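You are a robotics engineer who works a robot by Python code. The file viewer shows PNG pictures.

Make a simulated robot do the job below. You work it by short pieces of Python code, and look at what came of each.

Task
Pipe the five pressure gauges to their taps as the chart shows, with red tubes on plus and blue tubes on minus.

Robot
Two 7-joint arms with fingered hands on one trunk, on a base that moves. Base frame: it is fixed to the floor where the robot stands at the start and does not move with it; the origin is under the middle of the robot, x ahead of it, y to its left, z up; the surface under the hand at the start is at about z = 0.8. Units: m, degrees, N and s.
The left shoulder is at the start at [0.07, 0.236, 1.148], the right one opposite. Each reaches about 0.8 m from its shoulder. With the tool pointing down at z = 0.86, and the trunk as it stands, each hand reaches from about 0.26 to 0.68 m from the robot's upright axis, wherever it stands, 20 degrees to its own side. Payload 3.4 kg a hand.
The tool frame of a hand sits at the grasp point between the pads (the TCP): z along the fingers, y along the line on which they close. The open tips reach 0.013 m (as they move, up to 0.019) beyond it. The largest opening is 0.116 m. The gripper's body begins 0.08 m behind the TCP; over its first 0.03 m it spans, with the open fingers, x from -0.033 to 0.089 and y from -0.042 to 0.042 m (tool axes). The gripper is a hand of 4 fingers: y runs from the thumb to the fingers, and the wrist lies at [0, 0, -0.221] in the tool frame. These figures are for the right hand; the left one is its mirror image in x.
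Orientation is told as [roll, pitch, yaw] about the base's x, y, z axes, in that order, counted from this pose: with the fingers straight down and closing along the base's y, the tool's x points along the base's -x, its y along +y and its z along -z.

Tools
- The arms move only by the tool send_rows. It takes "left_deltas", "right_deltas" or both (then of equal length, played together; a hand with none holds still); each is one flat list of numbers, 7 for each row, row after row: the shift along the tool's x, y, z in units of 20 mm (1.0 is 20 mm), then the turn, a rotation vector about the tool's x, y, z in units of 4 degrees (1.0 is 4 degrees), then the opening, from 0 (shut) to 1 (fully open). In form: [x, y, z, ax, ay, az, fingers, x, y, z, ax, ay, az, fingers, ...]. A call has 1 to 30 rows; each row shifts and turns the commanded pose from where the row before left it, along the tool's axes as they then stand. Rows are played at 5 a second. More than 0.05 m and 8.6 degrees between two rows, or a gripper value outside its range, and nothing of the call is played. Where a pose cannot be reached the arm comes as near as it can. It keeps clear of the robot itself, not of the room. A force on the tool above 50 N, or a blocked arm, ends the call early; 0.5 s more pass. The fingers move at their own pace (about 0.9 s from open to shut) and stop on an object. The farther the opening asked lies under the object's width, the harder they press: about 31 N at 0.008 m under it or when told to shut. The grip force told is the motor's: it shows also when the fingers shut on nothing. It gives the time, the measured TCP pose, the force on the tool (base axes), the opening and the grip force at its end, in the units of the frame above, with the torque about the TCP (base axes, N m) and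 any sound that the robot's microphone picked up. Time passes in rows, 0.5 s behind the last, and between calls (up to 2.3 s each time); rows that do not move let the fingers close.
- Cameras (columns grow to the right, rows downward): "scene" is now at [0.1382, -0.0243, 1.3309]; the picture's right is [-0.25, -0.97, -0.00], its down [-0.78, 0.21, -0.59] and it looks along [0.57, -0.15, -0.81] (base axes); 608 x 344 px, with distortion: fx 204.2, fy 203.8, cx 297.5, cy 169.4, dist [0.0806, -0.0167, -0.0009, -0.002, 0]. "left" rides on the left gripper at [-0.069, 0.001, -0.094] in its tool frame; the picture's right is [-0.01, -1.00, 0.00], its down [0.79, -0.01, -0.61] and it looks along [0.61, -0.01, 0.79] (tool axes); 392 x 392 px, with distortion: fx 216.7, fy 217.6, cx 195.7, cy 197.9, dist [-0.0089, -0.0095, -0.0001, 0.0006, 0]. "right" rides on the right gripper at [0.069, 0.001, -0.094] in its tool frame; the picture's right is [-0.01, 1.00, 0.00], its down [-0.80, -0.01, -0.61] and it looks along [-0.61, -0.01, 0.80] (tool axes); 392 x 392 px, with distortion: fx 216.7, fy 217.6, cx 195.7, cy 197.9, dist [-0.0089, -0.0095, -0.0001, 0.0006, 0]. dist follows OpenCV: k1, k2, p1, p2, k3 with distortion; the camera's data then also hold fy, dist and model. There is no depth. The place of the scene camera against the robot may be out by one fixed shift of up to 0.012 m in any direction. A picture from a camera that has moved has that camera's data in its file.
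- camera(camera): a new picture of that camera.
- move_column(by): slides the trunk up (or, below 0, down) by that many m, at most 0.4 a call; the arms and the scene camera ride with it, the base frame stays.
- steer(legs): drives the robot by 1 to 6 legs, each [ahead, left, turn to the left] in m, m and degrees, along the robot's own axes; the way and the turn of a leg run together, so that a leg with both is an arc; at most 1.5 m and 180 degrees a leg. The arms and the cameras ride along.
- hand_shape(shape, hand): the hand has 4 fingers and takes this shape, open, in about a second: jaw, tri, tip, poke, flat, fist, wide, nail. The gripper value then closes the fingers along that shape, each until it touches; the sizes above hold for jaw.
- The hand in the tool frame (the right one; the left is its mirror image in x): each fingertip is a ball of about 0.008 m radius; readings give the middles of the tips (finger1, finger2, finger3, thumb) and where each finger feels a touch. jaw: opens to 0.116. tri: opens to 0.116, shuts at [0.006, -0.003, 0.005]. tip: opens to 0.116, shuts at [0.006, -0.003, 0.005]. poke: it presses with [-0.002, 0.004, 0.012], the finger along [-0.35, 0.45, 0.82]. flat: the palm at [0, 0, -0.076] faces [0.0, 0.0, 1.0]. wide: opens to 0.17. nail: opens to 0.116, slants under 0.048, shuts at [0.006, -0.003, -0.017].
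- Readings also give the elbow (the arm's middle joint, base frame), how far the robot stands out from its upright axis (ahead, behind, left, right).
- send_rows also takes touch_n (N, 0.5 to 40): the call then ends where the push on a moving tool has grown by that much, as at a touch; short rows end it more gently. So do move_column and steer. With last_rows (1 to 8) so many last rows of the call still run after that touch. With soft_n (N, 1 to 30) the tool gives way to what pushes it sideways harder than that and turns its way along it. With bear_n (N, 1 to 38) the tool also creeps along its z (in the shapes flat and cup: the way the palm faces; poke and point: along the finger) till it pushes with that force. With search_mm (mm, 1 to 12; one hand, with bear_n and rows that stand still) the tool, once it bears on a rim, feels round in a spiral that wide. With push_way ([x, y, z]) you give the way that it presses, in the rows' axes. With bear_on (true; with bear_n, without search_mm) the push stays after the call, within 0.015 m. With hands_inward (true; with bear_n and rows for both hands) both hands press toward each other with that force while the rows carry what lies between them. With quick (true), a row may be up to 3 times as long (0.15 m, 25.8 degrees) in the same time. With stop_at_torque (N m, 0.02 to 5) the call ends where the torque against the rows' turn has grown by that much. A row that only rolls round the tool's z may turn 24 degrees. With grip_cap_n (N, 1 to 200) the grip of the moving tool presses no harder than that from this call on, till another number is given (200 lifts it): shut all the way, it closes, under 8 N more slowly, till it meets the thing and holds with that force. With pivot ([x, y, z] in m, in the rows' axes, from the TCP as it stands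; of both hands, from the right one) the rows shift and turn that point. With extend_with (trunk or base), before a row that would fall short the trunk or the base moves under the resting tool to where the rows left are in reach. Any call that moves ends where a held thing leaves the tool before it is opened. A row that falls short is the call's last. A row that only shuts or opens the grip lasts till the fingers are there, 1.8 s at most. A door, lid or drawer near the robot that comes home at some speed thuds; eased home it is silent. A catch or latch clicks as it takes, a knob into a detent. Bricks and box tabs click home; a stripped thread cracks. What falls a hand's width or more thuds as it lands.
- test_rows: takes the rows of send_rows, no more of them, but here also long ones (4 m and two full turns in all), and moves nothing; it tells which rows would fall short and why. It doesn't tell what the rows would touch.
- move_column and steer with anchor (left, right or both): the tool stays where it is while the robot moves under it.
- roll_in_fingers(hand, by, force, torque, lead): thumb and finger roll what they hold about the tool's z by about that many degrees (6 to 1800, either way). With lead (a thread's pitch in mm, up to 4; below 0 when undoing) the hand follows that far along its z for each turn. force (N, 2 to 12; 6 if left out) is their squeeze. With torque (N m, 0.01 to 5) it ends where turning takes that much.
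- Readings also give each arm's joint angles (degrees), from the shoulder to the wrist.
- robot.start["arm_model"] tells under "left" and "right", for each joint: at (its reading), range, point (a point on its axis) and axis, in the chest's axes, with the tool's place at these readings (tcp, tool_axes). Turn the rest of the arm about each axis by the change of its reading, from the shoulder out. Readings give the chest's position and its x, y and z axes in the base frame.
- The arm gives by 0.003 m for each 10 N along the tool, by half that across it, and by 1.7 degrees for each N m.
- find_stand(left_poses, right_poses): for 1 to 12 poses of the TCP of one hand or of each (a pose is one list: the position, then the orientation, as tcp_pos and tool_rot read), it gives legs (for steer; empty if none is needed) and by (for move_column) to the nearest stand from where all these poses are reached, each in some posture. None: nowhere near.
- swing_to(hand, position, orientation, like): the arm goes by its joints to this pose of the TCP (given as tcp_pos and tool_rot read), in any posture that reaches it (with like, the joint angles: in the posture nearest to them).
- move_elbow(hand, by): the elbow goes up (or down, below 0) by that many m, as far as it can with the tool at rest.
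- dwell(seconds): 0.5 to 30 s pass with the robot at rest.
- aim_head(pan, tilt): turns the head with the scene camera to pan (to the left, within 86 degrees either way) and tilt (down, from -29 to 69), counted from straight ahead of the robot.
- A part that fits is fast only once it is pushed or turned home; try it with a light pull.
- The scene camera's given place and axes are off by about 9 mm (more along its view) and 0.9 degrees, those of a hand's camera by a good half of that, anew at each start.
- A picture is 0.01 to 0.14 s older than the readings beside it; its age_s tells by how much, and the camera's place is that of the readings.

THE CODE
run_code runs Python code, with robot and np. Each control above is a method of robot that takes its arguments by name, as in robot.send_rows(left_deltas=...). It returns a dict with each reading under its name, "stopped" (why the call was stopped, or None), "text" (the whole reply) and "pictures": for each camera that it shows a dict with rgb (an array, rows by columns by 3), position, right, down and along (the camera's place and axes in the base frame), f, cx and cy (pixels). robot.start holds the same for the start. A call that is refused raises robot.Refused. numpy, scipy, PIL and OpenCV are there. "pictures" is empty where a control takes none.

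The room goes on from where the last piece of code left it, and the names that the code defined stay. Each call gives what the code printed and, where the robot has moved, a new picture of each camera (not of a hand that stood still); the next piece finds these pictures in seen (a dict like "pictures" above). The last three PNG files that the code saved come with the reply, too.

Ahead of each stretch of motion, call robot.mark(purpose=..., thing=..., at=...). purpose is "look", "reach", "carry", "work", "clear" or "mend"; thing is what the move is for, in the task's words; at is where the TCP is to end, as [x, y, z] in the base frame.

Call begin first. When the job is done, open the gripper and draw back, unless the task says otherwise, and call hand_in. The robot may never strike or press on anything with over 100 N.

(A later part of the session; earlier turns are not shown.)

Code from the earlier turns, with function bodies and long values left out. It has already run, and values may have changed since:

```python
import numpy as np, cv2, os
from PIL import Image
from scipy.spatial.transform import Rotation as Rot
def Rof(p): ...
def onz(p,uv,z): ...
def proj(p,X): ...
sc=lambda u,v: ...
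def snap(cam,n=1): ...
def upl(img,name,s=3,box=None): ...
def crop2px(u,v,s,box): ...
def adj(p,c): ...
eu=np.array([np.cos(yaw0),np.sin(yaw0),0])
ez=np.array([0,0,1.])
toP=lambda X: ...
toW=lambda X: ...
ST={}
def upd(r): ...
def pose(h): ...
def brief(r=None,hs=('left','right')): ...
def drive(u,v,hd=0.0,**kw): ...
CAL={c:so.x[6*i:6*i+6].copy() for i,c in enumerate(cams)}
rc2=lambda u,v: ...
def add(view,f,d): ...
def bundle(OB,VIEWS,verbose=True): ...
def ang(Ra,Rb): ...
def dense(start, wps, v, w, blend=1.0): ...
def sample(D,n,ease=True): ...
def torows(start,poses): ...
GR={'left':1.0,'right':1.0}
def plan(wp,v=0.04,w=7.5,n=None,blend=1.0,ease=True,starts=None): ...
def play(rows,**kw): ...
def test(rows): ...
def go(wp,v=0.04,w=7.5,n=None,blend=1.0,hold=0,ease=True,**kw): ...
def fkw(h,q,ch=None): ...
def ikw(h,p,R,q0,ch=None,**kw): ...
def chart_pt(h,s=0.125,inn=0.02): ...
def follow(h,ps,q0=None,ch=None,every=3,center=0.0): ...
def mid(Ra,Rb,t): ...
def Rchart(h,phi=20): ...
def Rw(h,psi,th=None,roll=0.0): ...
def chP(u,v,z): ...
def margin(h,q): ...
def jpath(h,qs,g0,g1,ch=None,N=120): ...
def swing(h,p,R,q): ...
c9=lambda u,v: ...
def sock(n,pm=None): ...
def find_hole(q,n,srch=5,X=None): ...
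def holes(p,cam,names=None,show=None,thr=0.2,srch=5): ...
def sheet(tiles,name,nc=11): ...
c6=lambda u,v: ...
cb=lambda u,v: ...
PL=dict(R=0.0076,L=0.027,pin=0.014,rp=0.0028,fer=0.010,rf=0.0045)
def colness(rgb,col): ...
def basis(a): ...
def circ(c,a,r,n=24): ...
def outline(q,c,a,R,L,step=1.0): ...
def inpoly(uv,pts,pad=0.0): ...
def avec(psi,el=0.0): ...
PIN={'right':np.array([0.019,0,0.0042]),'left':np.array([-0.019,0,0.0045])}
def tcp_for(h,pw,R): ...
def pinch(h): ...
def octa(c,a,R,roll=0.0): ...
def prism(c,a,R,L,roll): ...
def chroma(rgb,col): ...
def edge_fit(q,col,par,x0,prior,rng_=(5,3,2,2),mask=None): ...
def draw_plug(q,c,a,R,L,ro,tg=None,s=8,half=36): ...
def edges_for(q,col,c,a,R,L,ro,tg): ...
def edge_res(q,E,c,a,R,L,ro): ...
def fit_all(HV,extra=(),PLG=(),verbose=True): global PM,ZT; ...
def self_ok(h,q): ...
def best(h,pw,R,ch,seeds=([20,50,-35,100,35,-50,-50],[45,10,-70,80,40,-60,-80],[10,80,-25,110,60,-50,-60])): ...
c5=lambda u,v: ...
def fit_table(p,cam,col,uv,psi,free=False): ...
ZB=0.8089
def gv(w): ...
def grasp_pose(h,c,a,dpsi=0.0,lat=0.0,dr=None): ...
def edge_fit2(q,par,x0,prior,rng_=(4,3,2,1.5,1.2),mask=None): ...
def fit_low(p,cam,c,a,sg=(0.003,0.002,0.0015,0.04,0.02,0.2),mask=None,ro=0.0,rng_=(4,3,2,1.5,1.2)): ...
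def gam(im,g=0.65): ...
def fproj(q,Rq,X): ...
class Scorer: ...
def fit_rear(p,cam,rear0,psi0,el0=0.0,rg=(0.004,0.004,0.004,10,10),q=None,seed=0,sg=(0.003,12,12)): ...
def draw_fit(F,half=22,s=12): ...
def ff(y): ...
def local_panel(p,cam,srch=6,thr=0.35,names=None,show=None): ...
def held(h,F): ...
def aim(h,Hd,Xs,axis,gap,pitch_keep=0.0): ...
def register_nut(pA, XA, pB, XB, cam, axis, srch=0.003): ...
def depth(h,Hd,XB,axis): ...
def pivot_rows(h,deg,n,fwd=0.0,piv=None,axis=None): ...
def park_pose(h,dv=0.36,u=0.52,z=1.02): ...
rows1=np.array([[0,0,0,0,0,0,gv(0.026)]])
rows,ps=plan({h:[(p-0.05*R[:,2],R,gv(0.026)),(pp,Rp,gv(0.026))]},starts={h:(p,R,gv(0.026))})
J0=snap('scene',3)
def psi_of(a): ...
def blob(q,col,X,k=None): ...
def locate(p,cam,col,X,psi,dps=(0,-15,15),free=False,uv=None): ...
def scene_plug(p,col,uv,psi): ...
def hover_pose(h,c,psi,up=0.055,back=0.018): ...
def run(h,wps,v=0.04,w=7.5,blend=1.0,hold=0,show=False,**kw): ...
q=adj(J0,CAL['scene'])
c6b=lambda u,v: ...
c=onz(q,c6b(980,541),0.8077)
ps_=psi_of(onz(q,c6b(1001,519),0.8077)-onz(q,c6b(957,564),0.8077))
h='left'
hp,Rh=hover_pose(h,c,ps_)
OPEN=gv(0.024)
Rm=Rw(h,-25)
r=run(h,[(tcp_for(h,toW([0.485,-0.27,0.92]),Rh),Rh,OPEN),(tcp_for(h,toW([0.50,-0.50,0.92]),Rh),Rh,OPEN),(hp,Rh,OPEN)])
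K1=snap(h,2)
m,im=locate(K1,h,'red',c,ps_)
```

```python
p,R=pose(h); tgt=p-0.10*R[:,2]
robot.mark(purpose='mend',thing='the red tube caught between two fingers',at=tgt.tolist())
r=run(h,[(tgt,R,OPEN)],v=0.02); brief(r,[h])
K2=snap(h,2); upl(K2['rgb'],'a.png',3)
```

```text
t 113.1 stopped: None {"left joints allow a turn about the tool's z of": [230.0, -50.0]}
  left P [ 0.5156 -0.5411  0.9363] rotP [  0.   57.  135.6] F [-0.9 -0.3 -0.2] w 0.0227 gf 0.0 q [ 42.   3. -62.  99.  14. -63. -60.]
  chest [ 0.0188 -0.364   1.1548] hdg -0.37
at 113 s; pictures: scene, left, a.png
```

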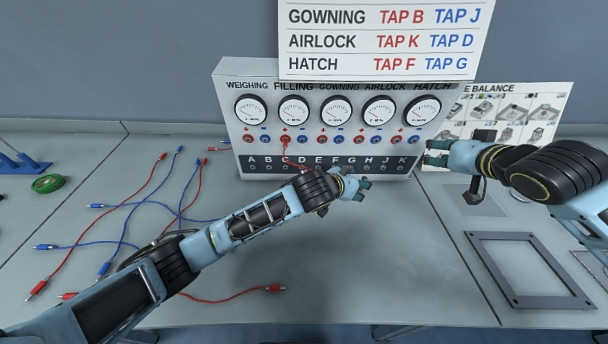

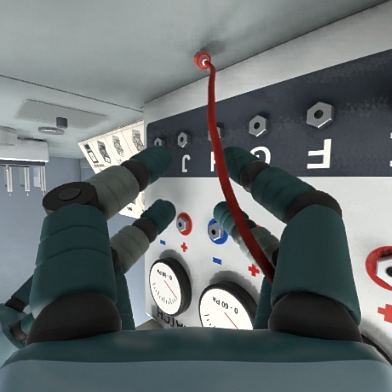

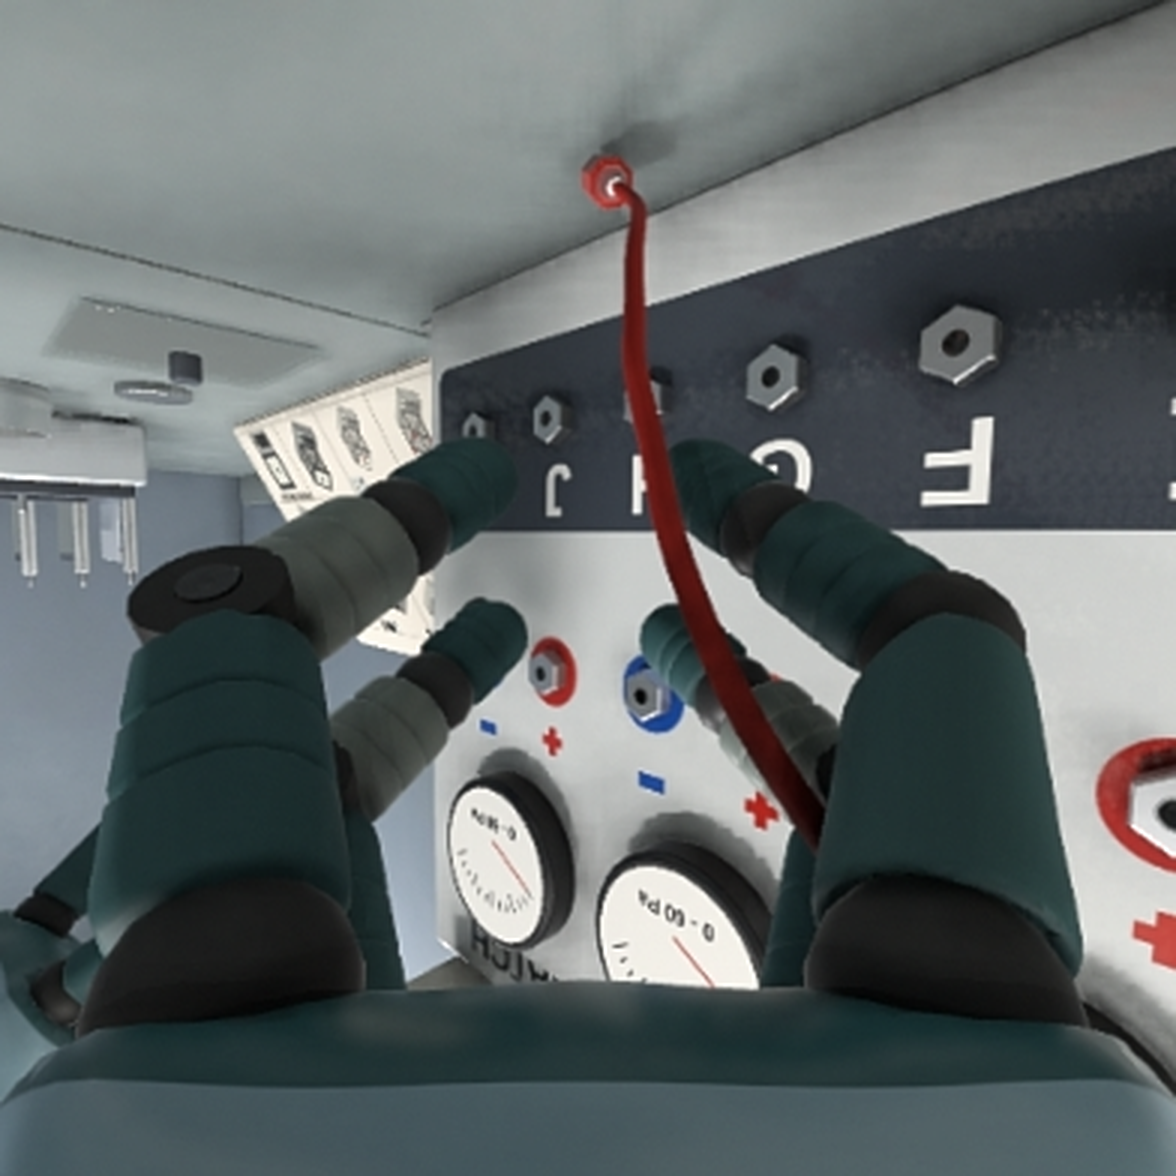

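```python
Rd=Rw(h,-45,12)
r=run(h,[(toW([0.45,-0.515,0.90]),Rw(h,-45,45),OPEN),(toW([0.405,-0.50,0.885]),Rd,OPEN)],v=0.02,w=5,hold=2,show=True); brief(r,[h])
K3=snap(h,2); upl(K3['rgb'],'a.png',3); upl(snap('scene',2)['rgb'],'b.png',6,(200,100,440,260))
```

```text
0 [ 0.51  -0.539  0.933] [ 43.   4. -64.  99.  15. -63. -58.] e 0.000 0.0 wr [ 0.38 -0.41  1.06] el [ 0.28 -0.14  0.96]
    4 [ 0.453 -0.516  0.902] [ 46.   8. -71. 107.  21. -74. -52.] e 0.000 0.0 wr [ 0.34 -0.41  1.06] el [ 0.29 -0.12  0.97]
    8 [ 0.425 -0.507  0.892] [ 58.   3. -75. 100.  42. -87. -48.] e 0.000 0.0 wr [ 0.35 -0.44  1.09] el [ 0.33 -0.14  1.02]
    12 [ 0.405 -0.5    0.885] [ 71.  -2. -82.  91.  62. -89. -45.] e 0.000 0.0 wr [ 0.37 -0.47  1.1 ] el [ 0.35 -0.17  1.07]
t 116.1 stopped: None {'left_mean force': [-0.25, 0.35, -0.13], 'right_mean force': [-0.09, -0.14, -0.56], "left joints allow a turn about the tool's z of": [130.0, -50.0]}
  left P [ 0.4047 -0.5013  0.886 ] rotP [  0.   12.1 134.9] F [ 0.1 -0.2  0.6] w 0.0227 gf 0.0 q [  49.   -8.  -64.   92.   38. -106.  -58.]
  chest [ 0.0189 -0.3641  1.1544] hdg -0.37
at 116 s; pictures: scene, left, a.png, b.png
```

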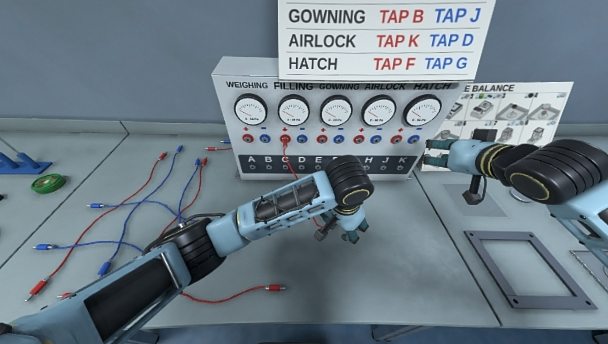

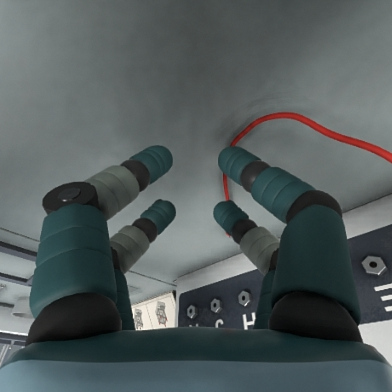

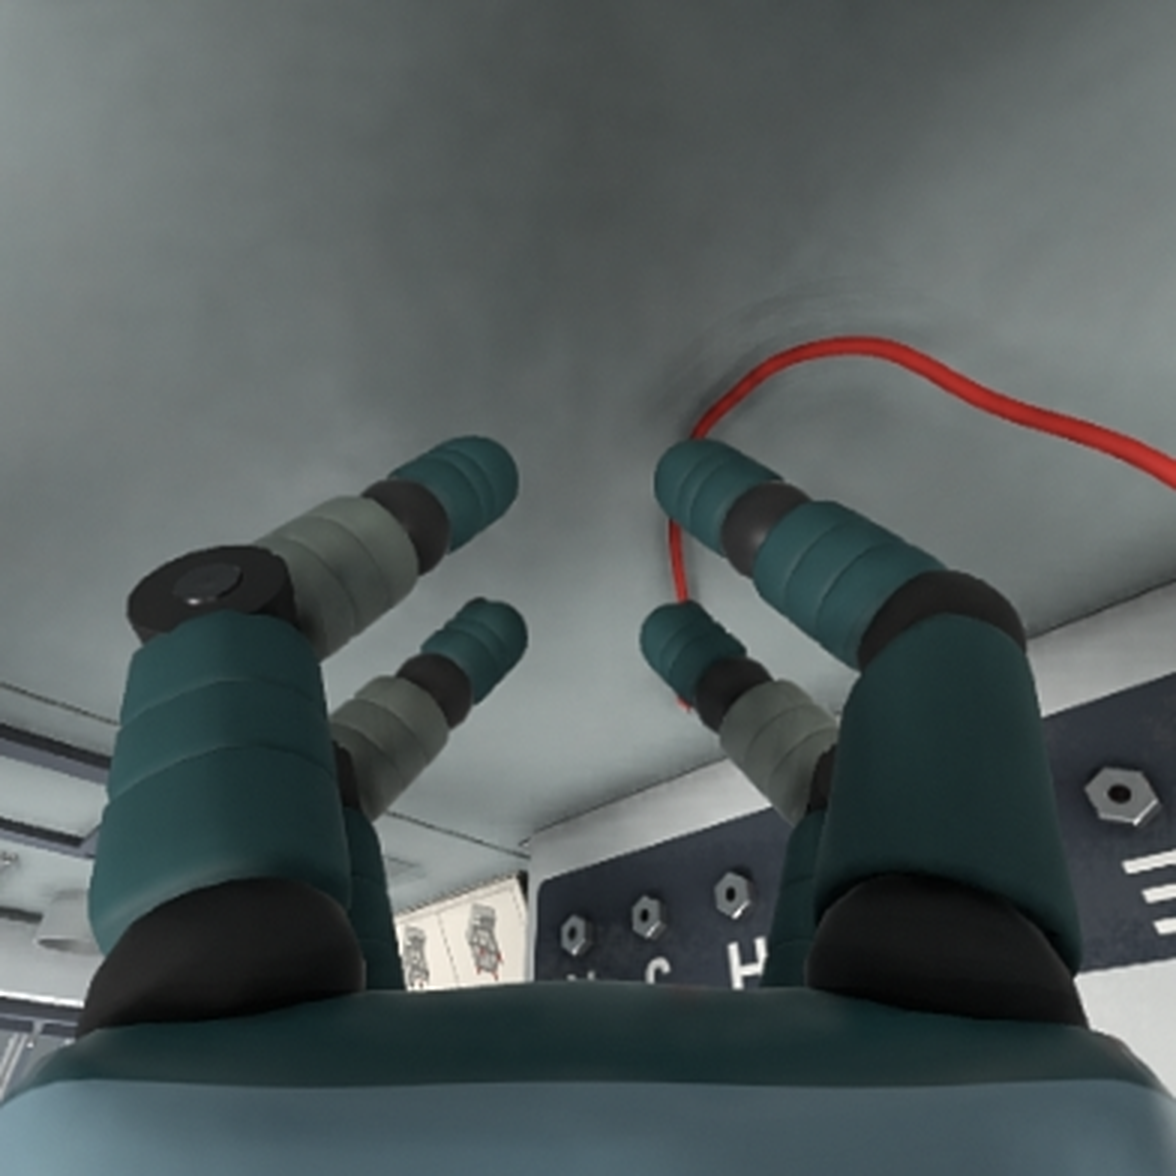

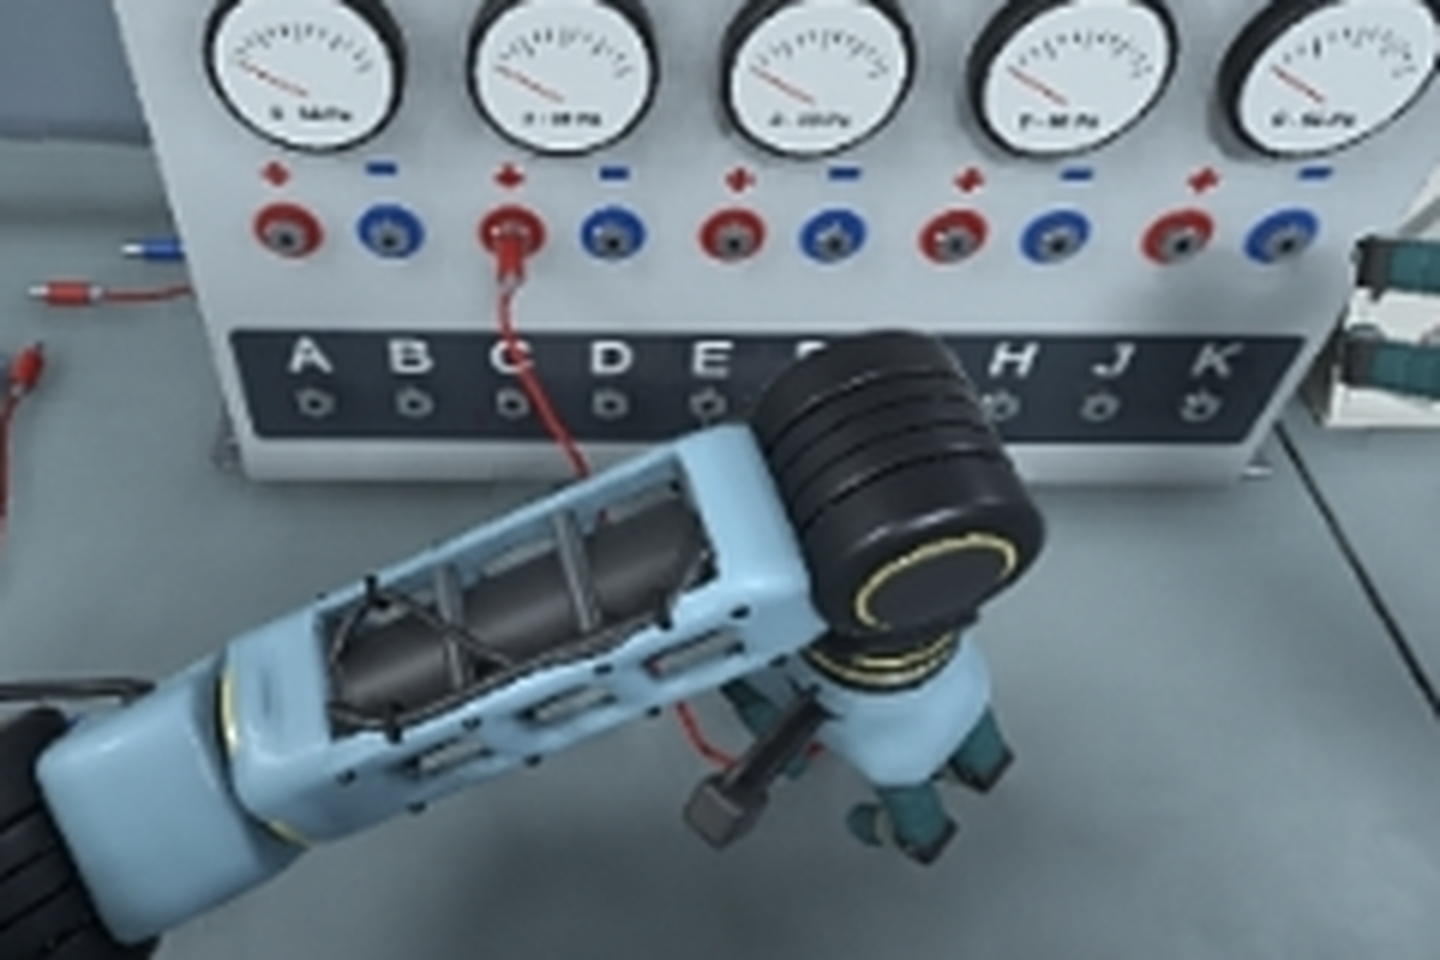

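```python
q=adj(K3,CAL[h]); pts=[onz(q,sc(*uv),0.805) for uv in[(675,540),(683,598)]]; c=onz(q,sc(698,682),0.8077); print([toP(x) for x in pts],toP(c)); ps_=psi_of(c-pts[1]); print(ps_)
hp,Rh=hover_pose(h,c,ps_)
robot.mark(purpose='reach',thing="the red tube's second plug",at=(hp-[0,0,0.055]).tolist())
r=run(h,[(hp,Rh,OPEN)]); brief(r,[h])
K1=snap(h,2); m,im=locate(K1,h,'red',c,ps_); Image.fromarray(im).save('a.png')
```

```text
[array([ 0.4762, -0.5269,  0.805 ]), array([ 0.5034, -0.5446,  0.805 ])] [ 0.5523 -0.5747  0.8077]
-31.584104628472822
t 118.9 stopped: None {"left joints allow a turn about the tool's z of": [200.0, -40.0]}
  left P [ 0.5432 -0.5663  0.8831] rotP [ -0.3  56.9 148.1] F [ 0.  -0.5  0. ] w 0.0227 gf 0.1 q [ 44.  -6. -71.  82.  -1. -60. -40.]
  chest [ 0.0189 -0.3641  1.1544] hdg -0.37
  plug [ 0.5477 -0.5785  0.8085] psi -32.4 el -0.7 roll -0.3 rms 0.22 fr 0.82 blob off 9 px
at 119 s; pictures: scene, left, a.png
```

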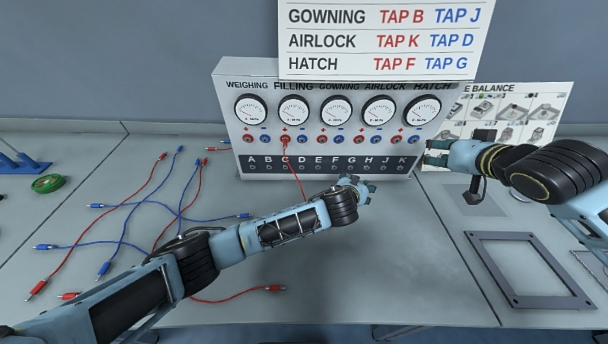

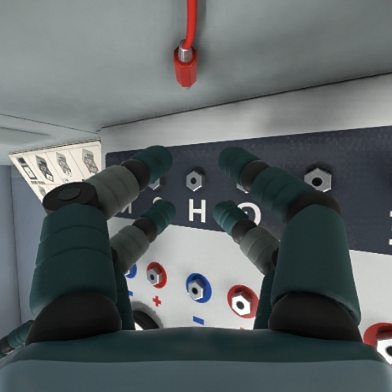

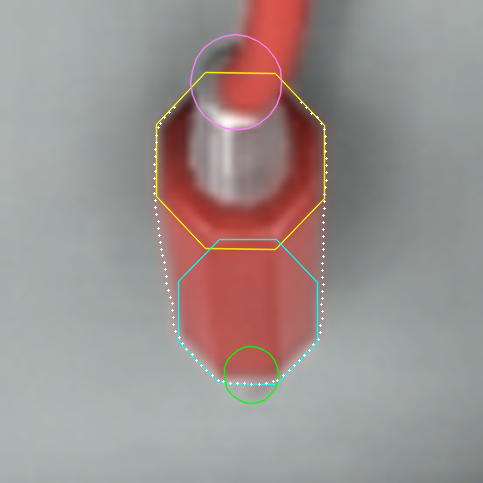

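```python
def low_look(h,m,dz=0.009,opening=None,lat=0.0):
    tp,Rg=grasp_pose(h,m[0],m[1],lat=lat); g=opening or OPEN
    r=run(h,[(tp+[0,0,dz+0.012],Rg,g),(tp+[0,0,dz],Rg,g)],v=0.018,w=5,blend=0.6)
    L=snap(h,2); F=fit_rear(L,h,m[0]-m[1]*PL['L']/2,psi_of(m[1]),rg=(.007,.004,.004,5,2),sg=(0.004,5,2))
    print('  low fit dx',F['x'].round(4),'score %.1f'%F['score'],'rear',toP(F['rear']),'pinch-rear',np.round([(pinch(h)-F['rear'])@F['a'],(pinch(h)-F['rear'])@np.cross(ez,F['a']),(pinch(h)-F['rear'])[2]],4),ST[h+'_fingertips'])
    return F,L
F,K4=low_look(h,m); brief(None,[h]); Image.fromarray(draw_fit(F,half=40,s=9)).save('a.png')
```

```text
low fit dx [ 0.0055  0.0004 -0.0022  0.4432 -0.3891  0.0363] score 10.0 rear [ 0.5419 -0.5744  0.8064] pinch-rear [-0.001  -0.003   0.0091] [[-0.0194, 0.0198, 0.0049], [0.0194, 0.0198, 0.0056], [0.0197, -0.0207, 0.0051], [-0.0188, -0.0196, 0.0056]]
  left P [ 0.545  -0.5799  0.8339] rotP [  0.4  57.2 148. ] F [-0.5  0.7 -0.5] w 0.0227 gf 0.0 q [ 42.  -8. -73.  72.  -5. -51. -36.]
  chest [ 0.0189 -0.3642  1.1544] hdg -0.37
at 120 s; pictures: scene, left, a.png
```

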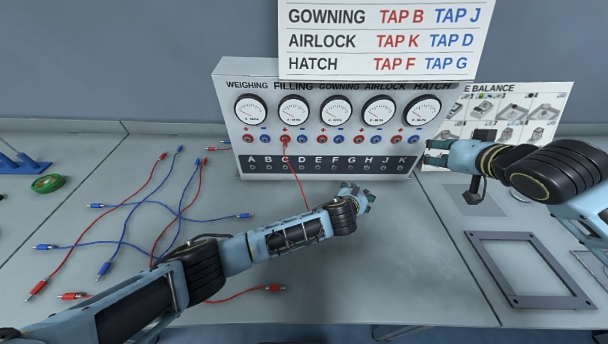

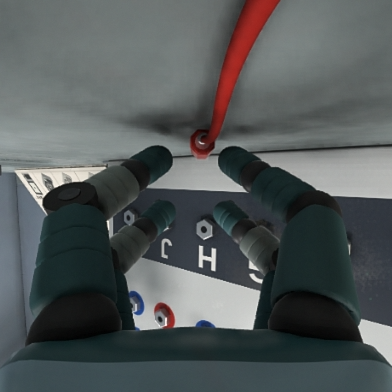

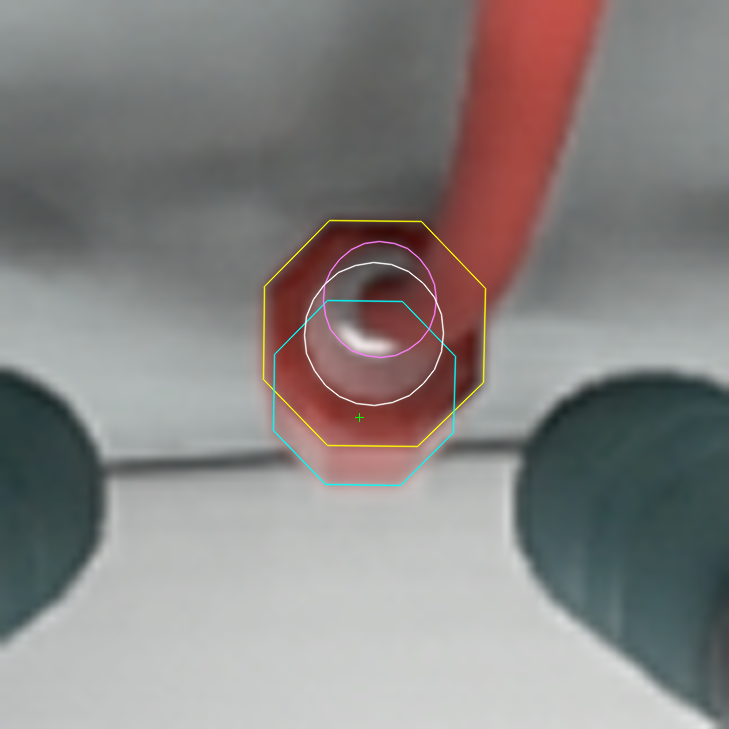

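```python
DR=0.0065
def fuse(m,F,Ph,h):
    # lengthwise place: mean of the size estimate and the hover ray cut at the height that the low look found
    q=adj(Ph,CAL[h]); c2=onz(q,proj(q,m[0])[0],F['c'][2]); d=(c2-F['c'])@F['a']; print('  hover ray minus size estimate %.4f'%d)
    return F['c']+F['a']*np.clip(0.5*d,-0.002,0.002),avec(np.radians(0.5*(F['psi']+psi_of(m[1]))))
ROLL={'right':0.7,'left':0.0}
def grip(h,c,a,opening=None,lat=0.0):
    g=opening or OPEN; tp,Rg=grasp_pose(h,c,a,lat=lat)
    if ROLL[h]:
        s=np.sign(np.cross(a,-Rg[:,1])@(-ez)); pw=tp+Rg@PIN[h]; Rg=Rot.from_rotvec(a*np.radians(ROLL[h])*s).as_matrix()@Rg; tp=pw-Rg@PIN[h]
    tp=tp+[0,0,c[2]+0.0022-ZB]
    rows,ps=plan({h:[(tp+[0,0,0.004],Rg,g),(tp,Rg,g)]},n=3,ease=False,blend=0); play(rows)
    dn=Rg.T@np.array([0,0,-1.])
    r=play({h:np.r_[np.tile([0,0,0,0,0,0,g],(3,1)),np.zeros((4,7))]},bear_n=5,push_way=[float(v) for v in dn],grip_cap_n=10)
    print('  shut: pinch',toP(pinch(h)),'F',toP(r[h+'_contact_force']).round(1),'gf',r[h+'_finger_force'],r[h+'_fingertips'],r.get(h+'_touch'),r['stopped'])
    return snap(h,1)
def lift(h,dz=0.012):
    p,R=pose(h); r=go({h:[(p+[0,0,dz],R,0.0)]},n=3,ease=False,hold=1,grip_cap_n=14)
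    print('  lifted: gf',r[h+'_finger_force'],r[h+'_fingertips'],r.get(h+'_touch'),r['stopped']); return snap(h,1)
def strip(ps,name='a.png',box=(130,110,270,190),s=6): upl(gam(np.hstack([p['rgb'][box[1]:box[3],box[0]:box[2]] for p in ps])),name,s)
cg,ag=fuse(m,F,K1,h); K5=grip(h,cg,ag); K6=lift(h); strip([K5,K6])
```

```text
hover ray minus size estimate -0.0013
  shut: pinch [ 0.5462 -0.578   0.8085] F [-0.5 -0.9  4.1] gf 10.1 [[-0.0186, 0.0157, 0.0058], [0.0186, 0.0039, 0.0038], [0.0184, -0.0065, 0.0039], [-0.0184, -0.008, 0.0036]] [[-0.0205, 0.0126, 0.0083], None, None, [-0.019, -0.0034, 0.0052]] None
  lifted: gf 5.8 [[-0.0195, 0.0155, 0.0047], [0.0188, 0.0045, 0.0035], [0.0184, -0.0065, 0.0039], [-0.0179, -0.0091, 0.0049]] [[-0.0193, 0.0101, 0.0055], None, None, [-0.0191, -0.0033, 0.0056]] None
at 125 s; pictures: scene, left, a.png
```

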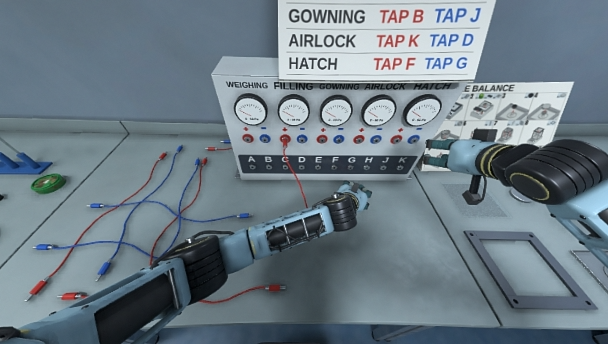

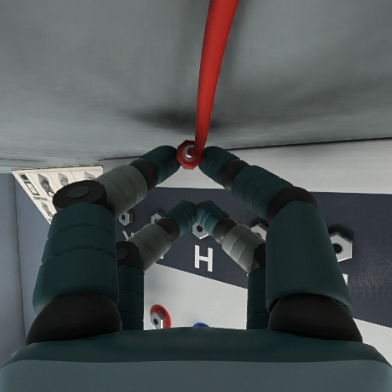

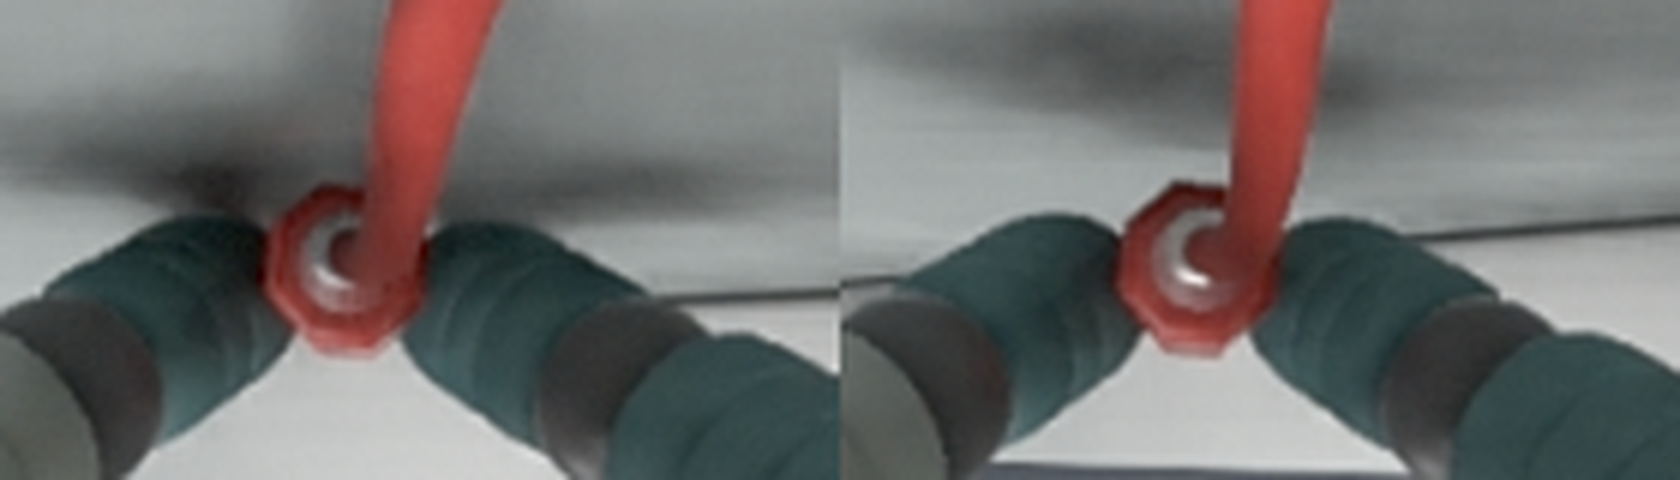

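```python
def pre_pose(h,n,psi=0.0,back=0.07,dz=-0.008):
    R=Rw(h,psi); return tcp_for(h,sock(n)+toW([-back,0.001,dz]),R),R
tgtn='A'; pp,Rp=pre_pose(h,tgtn)
robot.mark(purpose='carry',thing='red tube, second plug to tap A',at=(pp+0.05*eu).tolist())
p,R=pose(h); r=run(h,[(p+toW([-0.04,0.01,0.04]),R,0.0)],v=0.02,grip_cap_n=22); brief(r,[h]); print(r[h+'_fingertips'])
r=drive(-0.03,-0.30); brief(r,[h])
Rm=Rw(h,-20)
r=run(h,[(tcp_for(h,toW([0.425,-0.40,0.865]),Rm),Rm,0.0),(tcp_for(h,toW([0.455,-0.25,0.865]),Rw(h,-8)),Rw(h,-8),0.0),(pp,Rp,0.0)],v=0.03,show=True); brief(r,[h]); print(r[h+'_fingertips'])
L1=snap(h,3); upl(gam(L1['rgb'][110:220,130:270]),'a.png',8)
```

```text
t 126.2 stopped: None {'left_touch': [[-0.019, 0.0103, 0.0045], None, None, [-0.0186, -0.0029, 0.005]], "left joints allow a turn about the tool's z of": [200.0, -30.0]}
  left P [ 0.5134 -0.5714  0.8774] rotP [  0.   56.7 147.9] F [-0.2  0.2  0.1] w 0.0031 gf 9.8 q [ 42.  -5. -72.  86.  -4. -63. -38.]
  chest [ 0.0186 -0.3648  1.154 ] hdg -0.37
[[-0.0195, 0.0155, 0.0047], [0.0189, 0.0041, 0.0041], [0.0184, -0.0065, 0.0039], [-0.0189, -0.0087, 0.0042]]
t 128.3 stopped: None {'left_touch': [[-0.0191, 0.0103, 0.0057], None, None, [-0.0189, -0.0034, 0.0048]]}
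  left P [ 0.4645 -0.5047  0.8767] rotP [  0.   56.7 147.9] F [-0.7  0.5 -0.6] w 0.003 gf 10.3 q [ 42.  -5. -72.  86.  -4. -63. -38.]
  chest [-0.0303 -0.2993  1.1536] hdg -0.37
    0 [ 0.461 -0.495  0.877] [ 41.  -4. -73.  88.  -4. -64. -37.] e 0.000 0.0 wr [ 0.3 -0.4  1. ] el [ 0.22 -0.11  0.96]
    4 [ 0.435 -0.389  0.883] [ 33.  10. -71. 110. -13. -78. -32.] e 0.000 0.0 wr [ 0.26 -0.33  1.  ] el [ 0.19 -0.04  0.93]
    8 [ 0.457 -0.274  0.883] [ 26.  25. -61. 122. -12. -78. -32.] e 0.000 0.0 wr [ 0.27 -0.24  1.  ] el [0.16 0.03 0.93]
    12 [ 0.548 -0.235  0.886] [ 32.  21. -53. 106.  -8. -75. -32.] e 0.000 0.0 wr [ 0.36 -0.23  1.01] el [0.19 0.01 0.94]
    13 [ 0.558 -0.233  0.886] [ 33.  20. -53. 104.  -8. -74. -32.] e 0.000 0.0 wr [ 0.37 -0.23  1.01] el [0.2  0.01 0.94]
t 130.9 stopped: stopped in row 11 (left hand): the held thing left the tool; the commanded pose is now the measured one {"left joints allow a turn about the tool's z of": [230.0, -140.0], 'heard': 'thud', 'stopped in row 11 (left hand)': 'the held thing left the tool; the commanded pose is now the measured one'}
  left P [ 0.4604 -0.273   0.8845] rotP [  0.2  57.1 170.8] F [-0.7  0.2 -0.3] w 0.0001 gf 2.8 q [ 30.  27. -64. 122. -10. -79. -28.]
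  chest [-0.0308 -0.2988  1.153 ] hdg -0.37
Traceback (most recent call last):
  File "code74", line 9, in <module>
    r=run(h,[(tcp_for(h,toW([0.425,-0.40,0.865]),Rm),Rm,0.0),(tcp_for(h,toW([0.455,-0.25,0.865]),Rw(h,-8)),Rw(h,-8),0.0),(pp,Rp,0.0)],v=0.03,show=True); brief(r,[h]); print(r[h+'_fingertips'])
  File "code67", line 29, in run
    if r['stopped']: brief(r,[h]); raise RuntimeError(r['stopped'])
                                   ^^^^^^^^^^^^^^^^^^^^^^^^^^^^^^^^
RuntimeError: stopped in row 11 (left hand): the held thing left the tool; the commanded pose is now the measured one
at 131 s; pictures: scene, right, left
```

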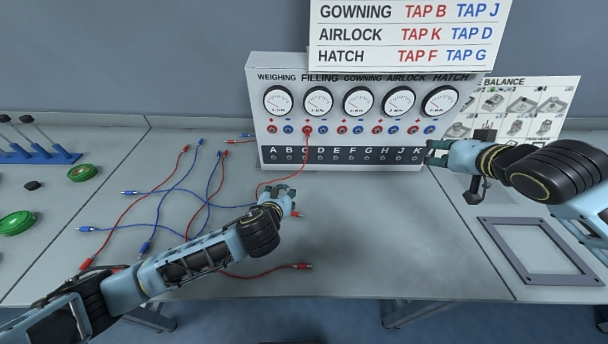

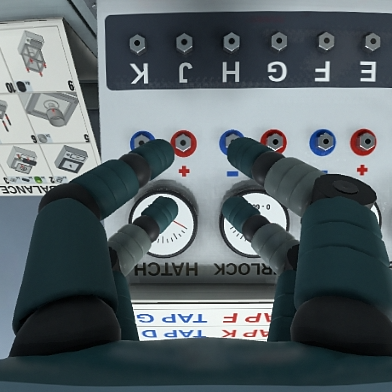

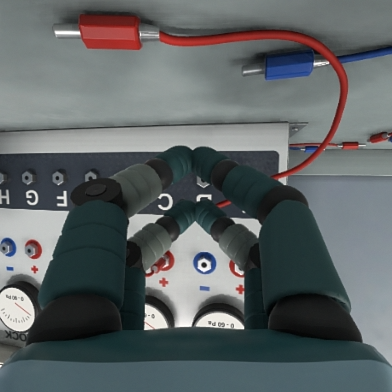

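```python
L2=snap(h,2); q=adj(L2,CAL[h]); c=onz(q,(110,32),0.8075)
m,im=locate(L2,h,'red',c,-92,uv=np.array([110,32.]))
NAR=gv(0.0148); c=m[0]; ps_=psi_of(m[1]); hp,Rh=hover_pose(h,c,ps_,up=0.04,back=0.01)
robot.mark(purpose='mend',thing="the red tube's dropped second plug",at=(hp-[0,0,0.04]).tolist())
r=run(h,[(hp,Rh,NAR)],show=True); brief(r,[h])
K1=snap(h,2); m,im2=locate(K1,h,'red',c,ps_)
F,K4=low_look(h,m,opening=NAR)
Image.fromarray(np.hstack([im,im2,cv2.resize(draw_fit(F,half=34,s=7),im.shape[:2])])).save('a.png')
```

```text
plug [ 0.436  -0.3099  0.8074] psi -101.5 el -0.2 roll 7.1 rms 0.10 fr 0.84 blob off 0 px
    0 [ 0.46  -0.274  0.884] [ 29.  28. -63. 122.  -9. -77. -30.] e 0.000 0.0 wr [ 0.28 -0.24  1.  ] el [0.17 0.04 0.94]
    4 [ 0.453 -0.283  0.879] [ 34.  42. -62. 123.  16. -49. -49.] e 0.000 0.0 wr [ 0.31 -0.17  1.  ] el [0.17 0.1  0.98]
    8 [ 0.446 -0.294  0.874] [  54.   50.  -78.  111.   71.  -27. -100.] e 0.000 0.0 wr [ 0.37 -0.12  0.99] el [0.2  0.13 1.04]
    12 [ 0.439 -0.304  0.869] [  47.   36.  -61.   90.  106.  -57. -154.] e 0.000 0.0 wr [ 0.45 -0.12  0.99] el [0.22 0.08 1.  ]
    14 [ 0.437 -0.307  0.867] [  45.   30.  -54.   83.  104.  -68. -161.] e 0.000 0.0 wr [ 0.47 -0.12  0.99] el [0.23 0.05 0.99]
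t 135.2 stopped: None {"left joints allow a turn about the tool's z of": [10.0, -360.0]}
  left P [ 0.4344 -0.3074  0.8658] rotP [ 0.1 57.3 78.1] F [ 0.1 -0.5  0.3] w 0.0133 gf 0.1 q [  58.   36.  -75.   84.  121.  -57. -166.]
  chest [-0.0308 -0.2977  1.153 ] hdg -0.37
  plug [ 0.4345 -0.3092  0.8081] psi -102.4 el -0.4 roll 1.1 rms 0.17 fr 0.81 blob off 6 px
  low fit dx [ 0.0038  0.0005 -0.0027 -0.9774 -0.2142 -9.5998] score 10.0 rear [ 0.4368 -0.3007  0.8055] pinch-rear [0.0023 0.0018 0.0113] [[-0.0179, 0.0147, 0.005], [0.0193, 0.0149, 0.0047], [0.0193, -0.0148, 0.0048], [-0.0179, -0.0149, 0.0055]]
at 136 s; pictures: scene, left, a.png
```

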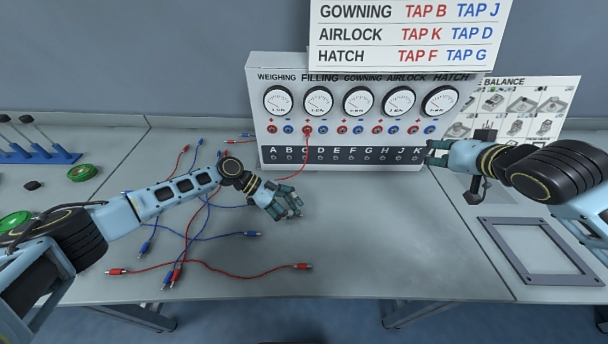

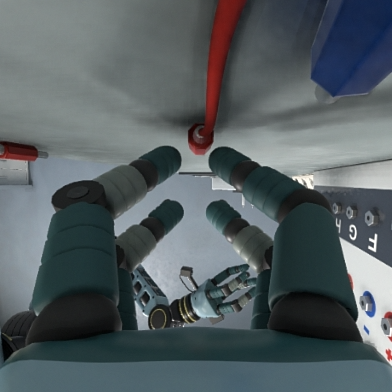

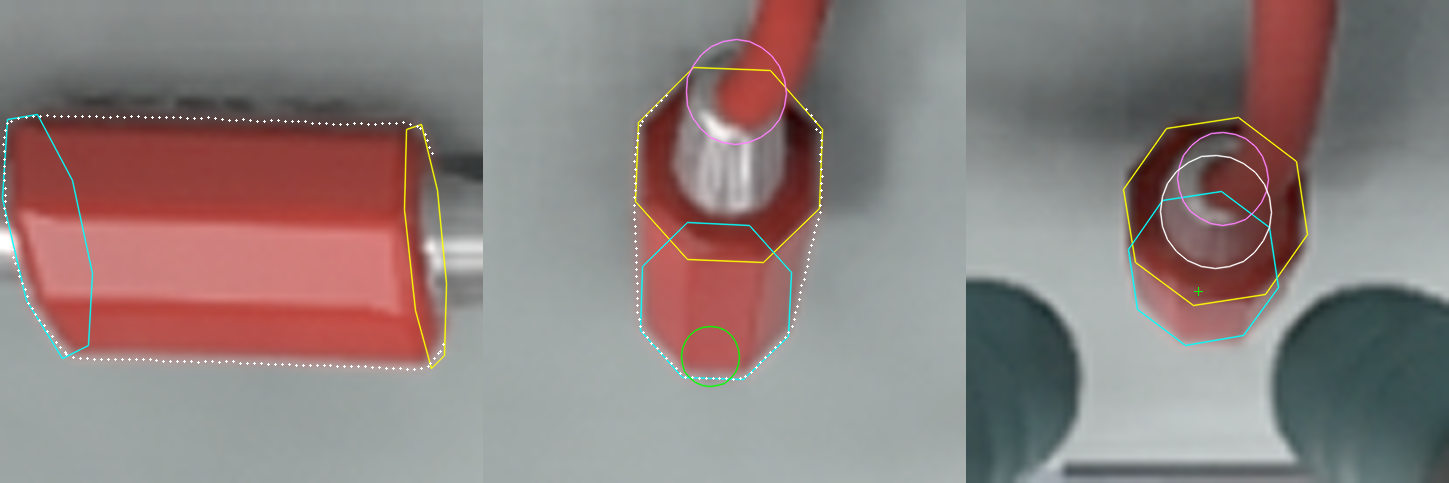

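```python
def down(h,c,a,g,lat=0.0):
    tp,Rg=grasp_pose(h,c,a,lat=lat)
    if ROLL[h]:
        s=np.sign(np.cross(a,-Rg[:,1])@(-ez)); pw=tp+Rg@PIN[h]; Rg=Rot.from_rotvec(a*np.radians(ROLL[h])*s).as_matrix()@Rg; tp=pw-Rg@PIN[h]
    tp=tp+[0,0,c[2]+0.002-ZB]
    rows,ps=plan({h:[(tp+[0,0,0.0065],Rg,g),(tp,Rg,g)]},n=3,ease=False,blend=0); play(rows)
    return [float(v) for v in Rg.T@np.array([0,0,-1.])]
def shut(h,dn,cap,pre=0,g=None,bear=6,n=3):
    r=play({h:np.r_[np.tile([0,0,0,0,0,0,g or 0],(pre,1)).reshape(-1,7),np.zeros((n,7))]},bear_n=bear,push_way=dn,grip_cap_n=cap)
    print('  shut',cap,': pinch',toP(pinch(h)),'F',toP(r[h+'_contact_force']).round(1),'gf',r[h+'_finger_force'],r[h+'_fingertips'],r.get(h+'_touch'),r['stopped'])
    return snap(h,1)
cg,ag=fuse(m,F,K1,h); dn=down(h,cg,ag,NAR); Ka=snap(h,1); print(toP(pinch(h)),ST[h+'_contact_force'])
K5=shut(h,dn,10,pre=3,g=NAR); strip([Ka,K5])
```

```text
hover ray minus size estimate 0.0025
[ 0.4329 -0.3071  0.8087] [0.5, 0.1, -0.3]
  shut 10 : pinch [ 0.4325 -0.3084  0.8079] F [-2.2 -0.9  3.9] gf 9.5 [[-0.0192, 0.0152, 0.0041], [0.019, 0.0058, 0.0034], [0.0198, -0.0053, 0.0043], [-0.0179, -0.0091, 0.003]] [[-0.0198, 0.0106, 0.0081], None, None, [-0.0186, -0.0038, 0.0037]] None
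at 139 s; pictures: scene, left, a.png
```

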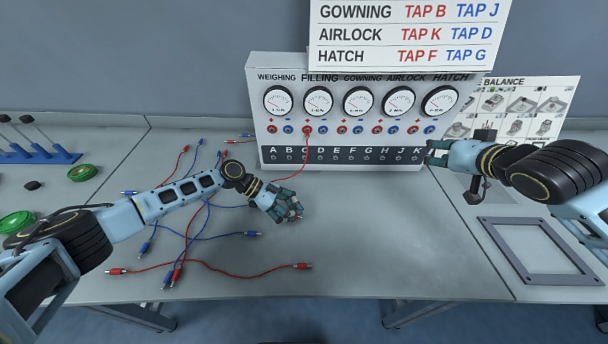

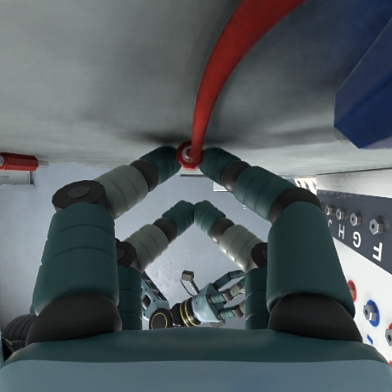

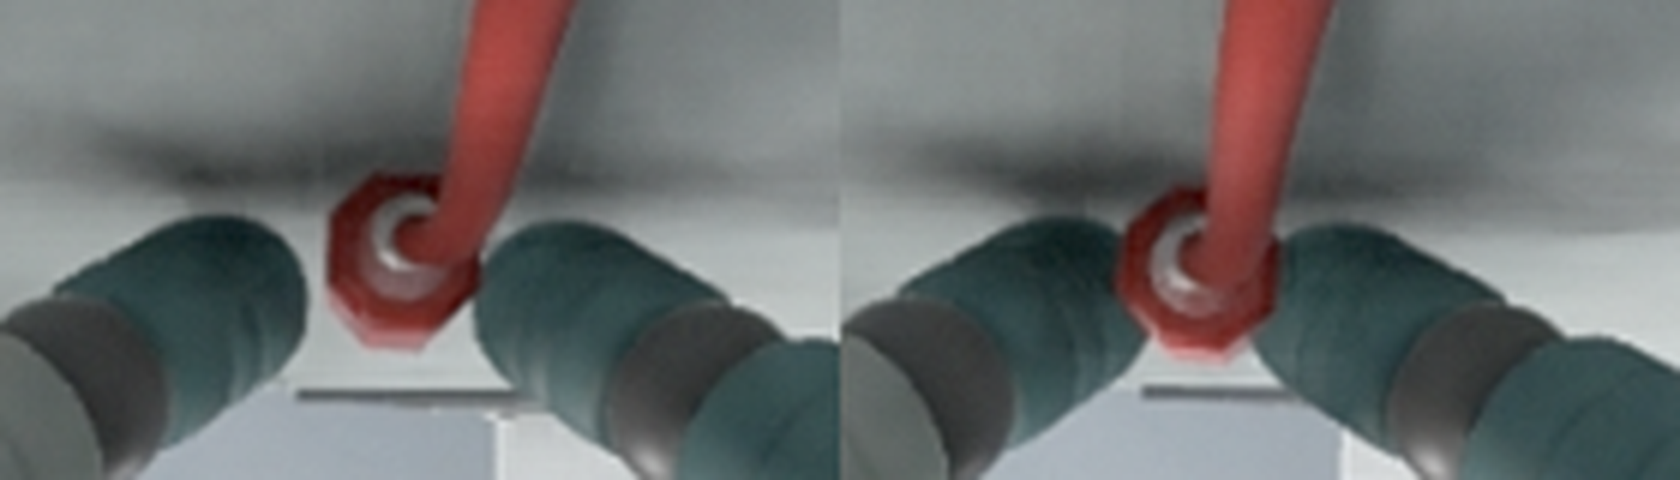

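```python
p,R=pose(h)
r=play({h:np.array([list(R.T@np.array([0,0,0.0008])/0.02)+[0,0,0,NAR]]+[[0,0,0,0,0,0,NAR]]*2)}); print(toP(pinch(h)),r[h+'_contact_force'],r[h+'_fingertips'],r.get(h+'_touch'))
Ka=snap(h,2); F=fit_rear(Ka,h,pinch(h)-ag*DR-[0,0,0.002],psi_of(ag),rg=(.006,.005,.003,8,4),sg=(0.004,6,3)); print(F['x'].round(4),F['score'])
Image.fromarray(draw_fit(F,half=40,s=9)).save('a.png')
```

```text
[ 0.4328 -0.3079  0.8079] [1.6, -0.9, 2.9] [[-0.0189, 0.0187, 0.0041], [0.0187, 0.0108, 0.004], [0.0192, -0.0105, 0.0041], [-0.0187, -0.0143, 0.0047]] [[-0.0222, 0.0204, 0.0127], None, None, None]
[-0.     -0.0029  0.0005 -0.7956  0.1155 -1.158 ] 10.458777543177694
at 141 s; pictures: scene, left, a.png
```

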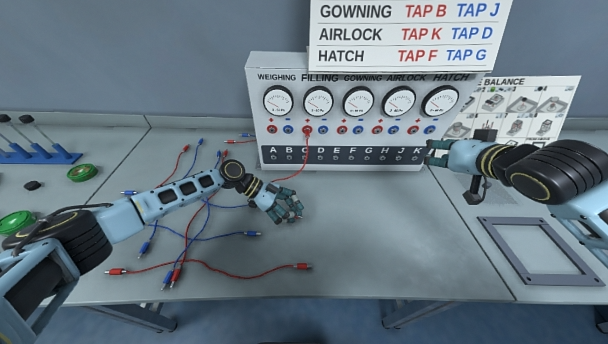

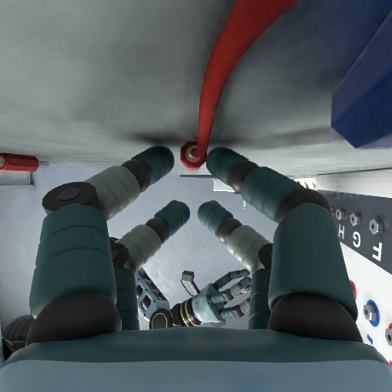

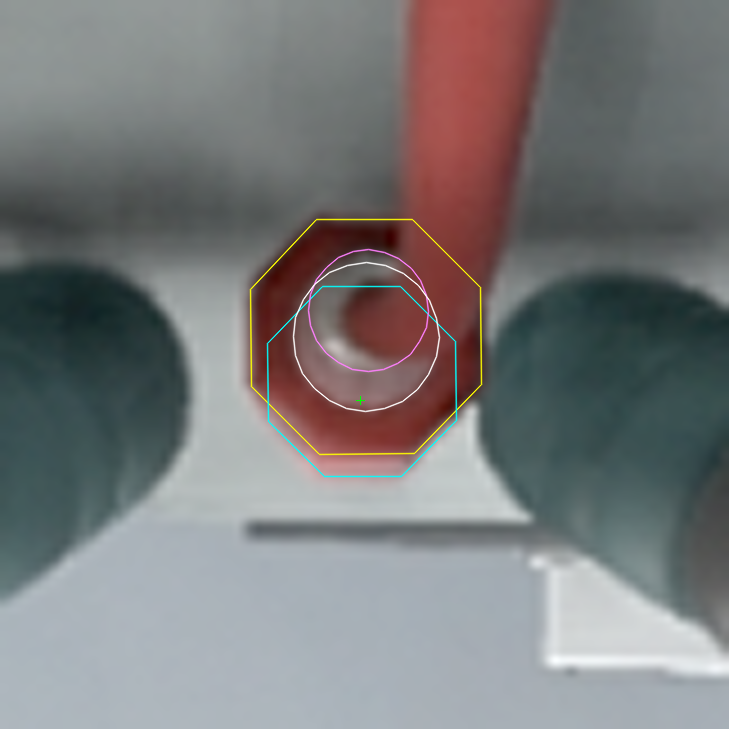

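```python
p,R=pose(h); ROLL={'right':1.2,'left':1.2}
s_=np.sign(np.cross(ag,-R[:,1])@(-ez)); R2=Rot.from_rotvec(ag*np.radians(1.2)*s_).as_matrix()@R
pw=pinch(h)+R[:,1]*0.0021+[0,0,0.002]
rows=torows((p,R),[(pw-R2@PIN[h],R2,NAR),(pw-R2@PIN[h],R2,NAR)]); r=play({h:rows}); print(toP(pinch(h)),r[h+'_contact_force'],r[h+'_fingertips'],r.get(h+'_touch'))
Ka=snap(h,1)
K5=shut(h,dn,8,pre=4,g=NAR,bear=2.5); strip([Ka,K5])
```

```text
[ 0.4321 -0.307   0.8095] [-0.1, -0.3, 1.0] [[-0.018, 0.0162, 0.0046], [0.0195, 0.0138, 0.0044], [0.0193, -0.0143, 0.0044], [-0.0183, -0.0151, 0.0055]] None
  shut 8 : pinch [ 0.4324 -0.3061  0.8095] F [0.7 0.4 2.3] gf 8.1 [[-0.0196, 0.0133, 0.0054], [0.019, 0.0069, 0.0043], [0.019, -0.0052, 0.0032], [-0.0183, -0.0111, 0.0056]] [[-0.0188, 0.008, 0.005], None, None, [-0.0203, -0.0071, 0.0073]] None
at 144 s; pictures: scene, left, a.png
```

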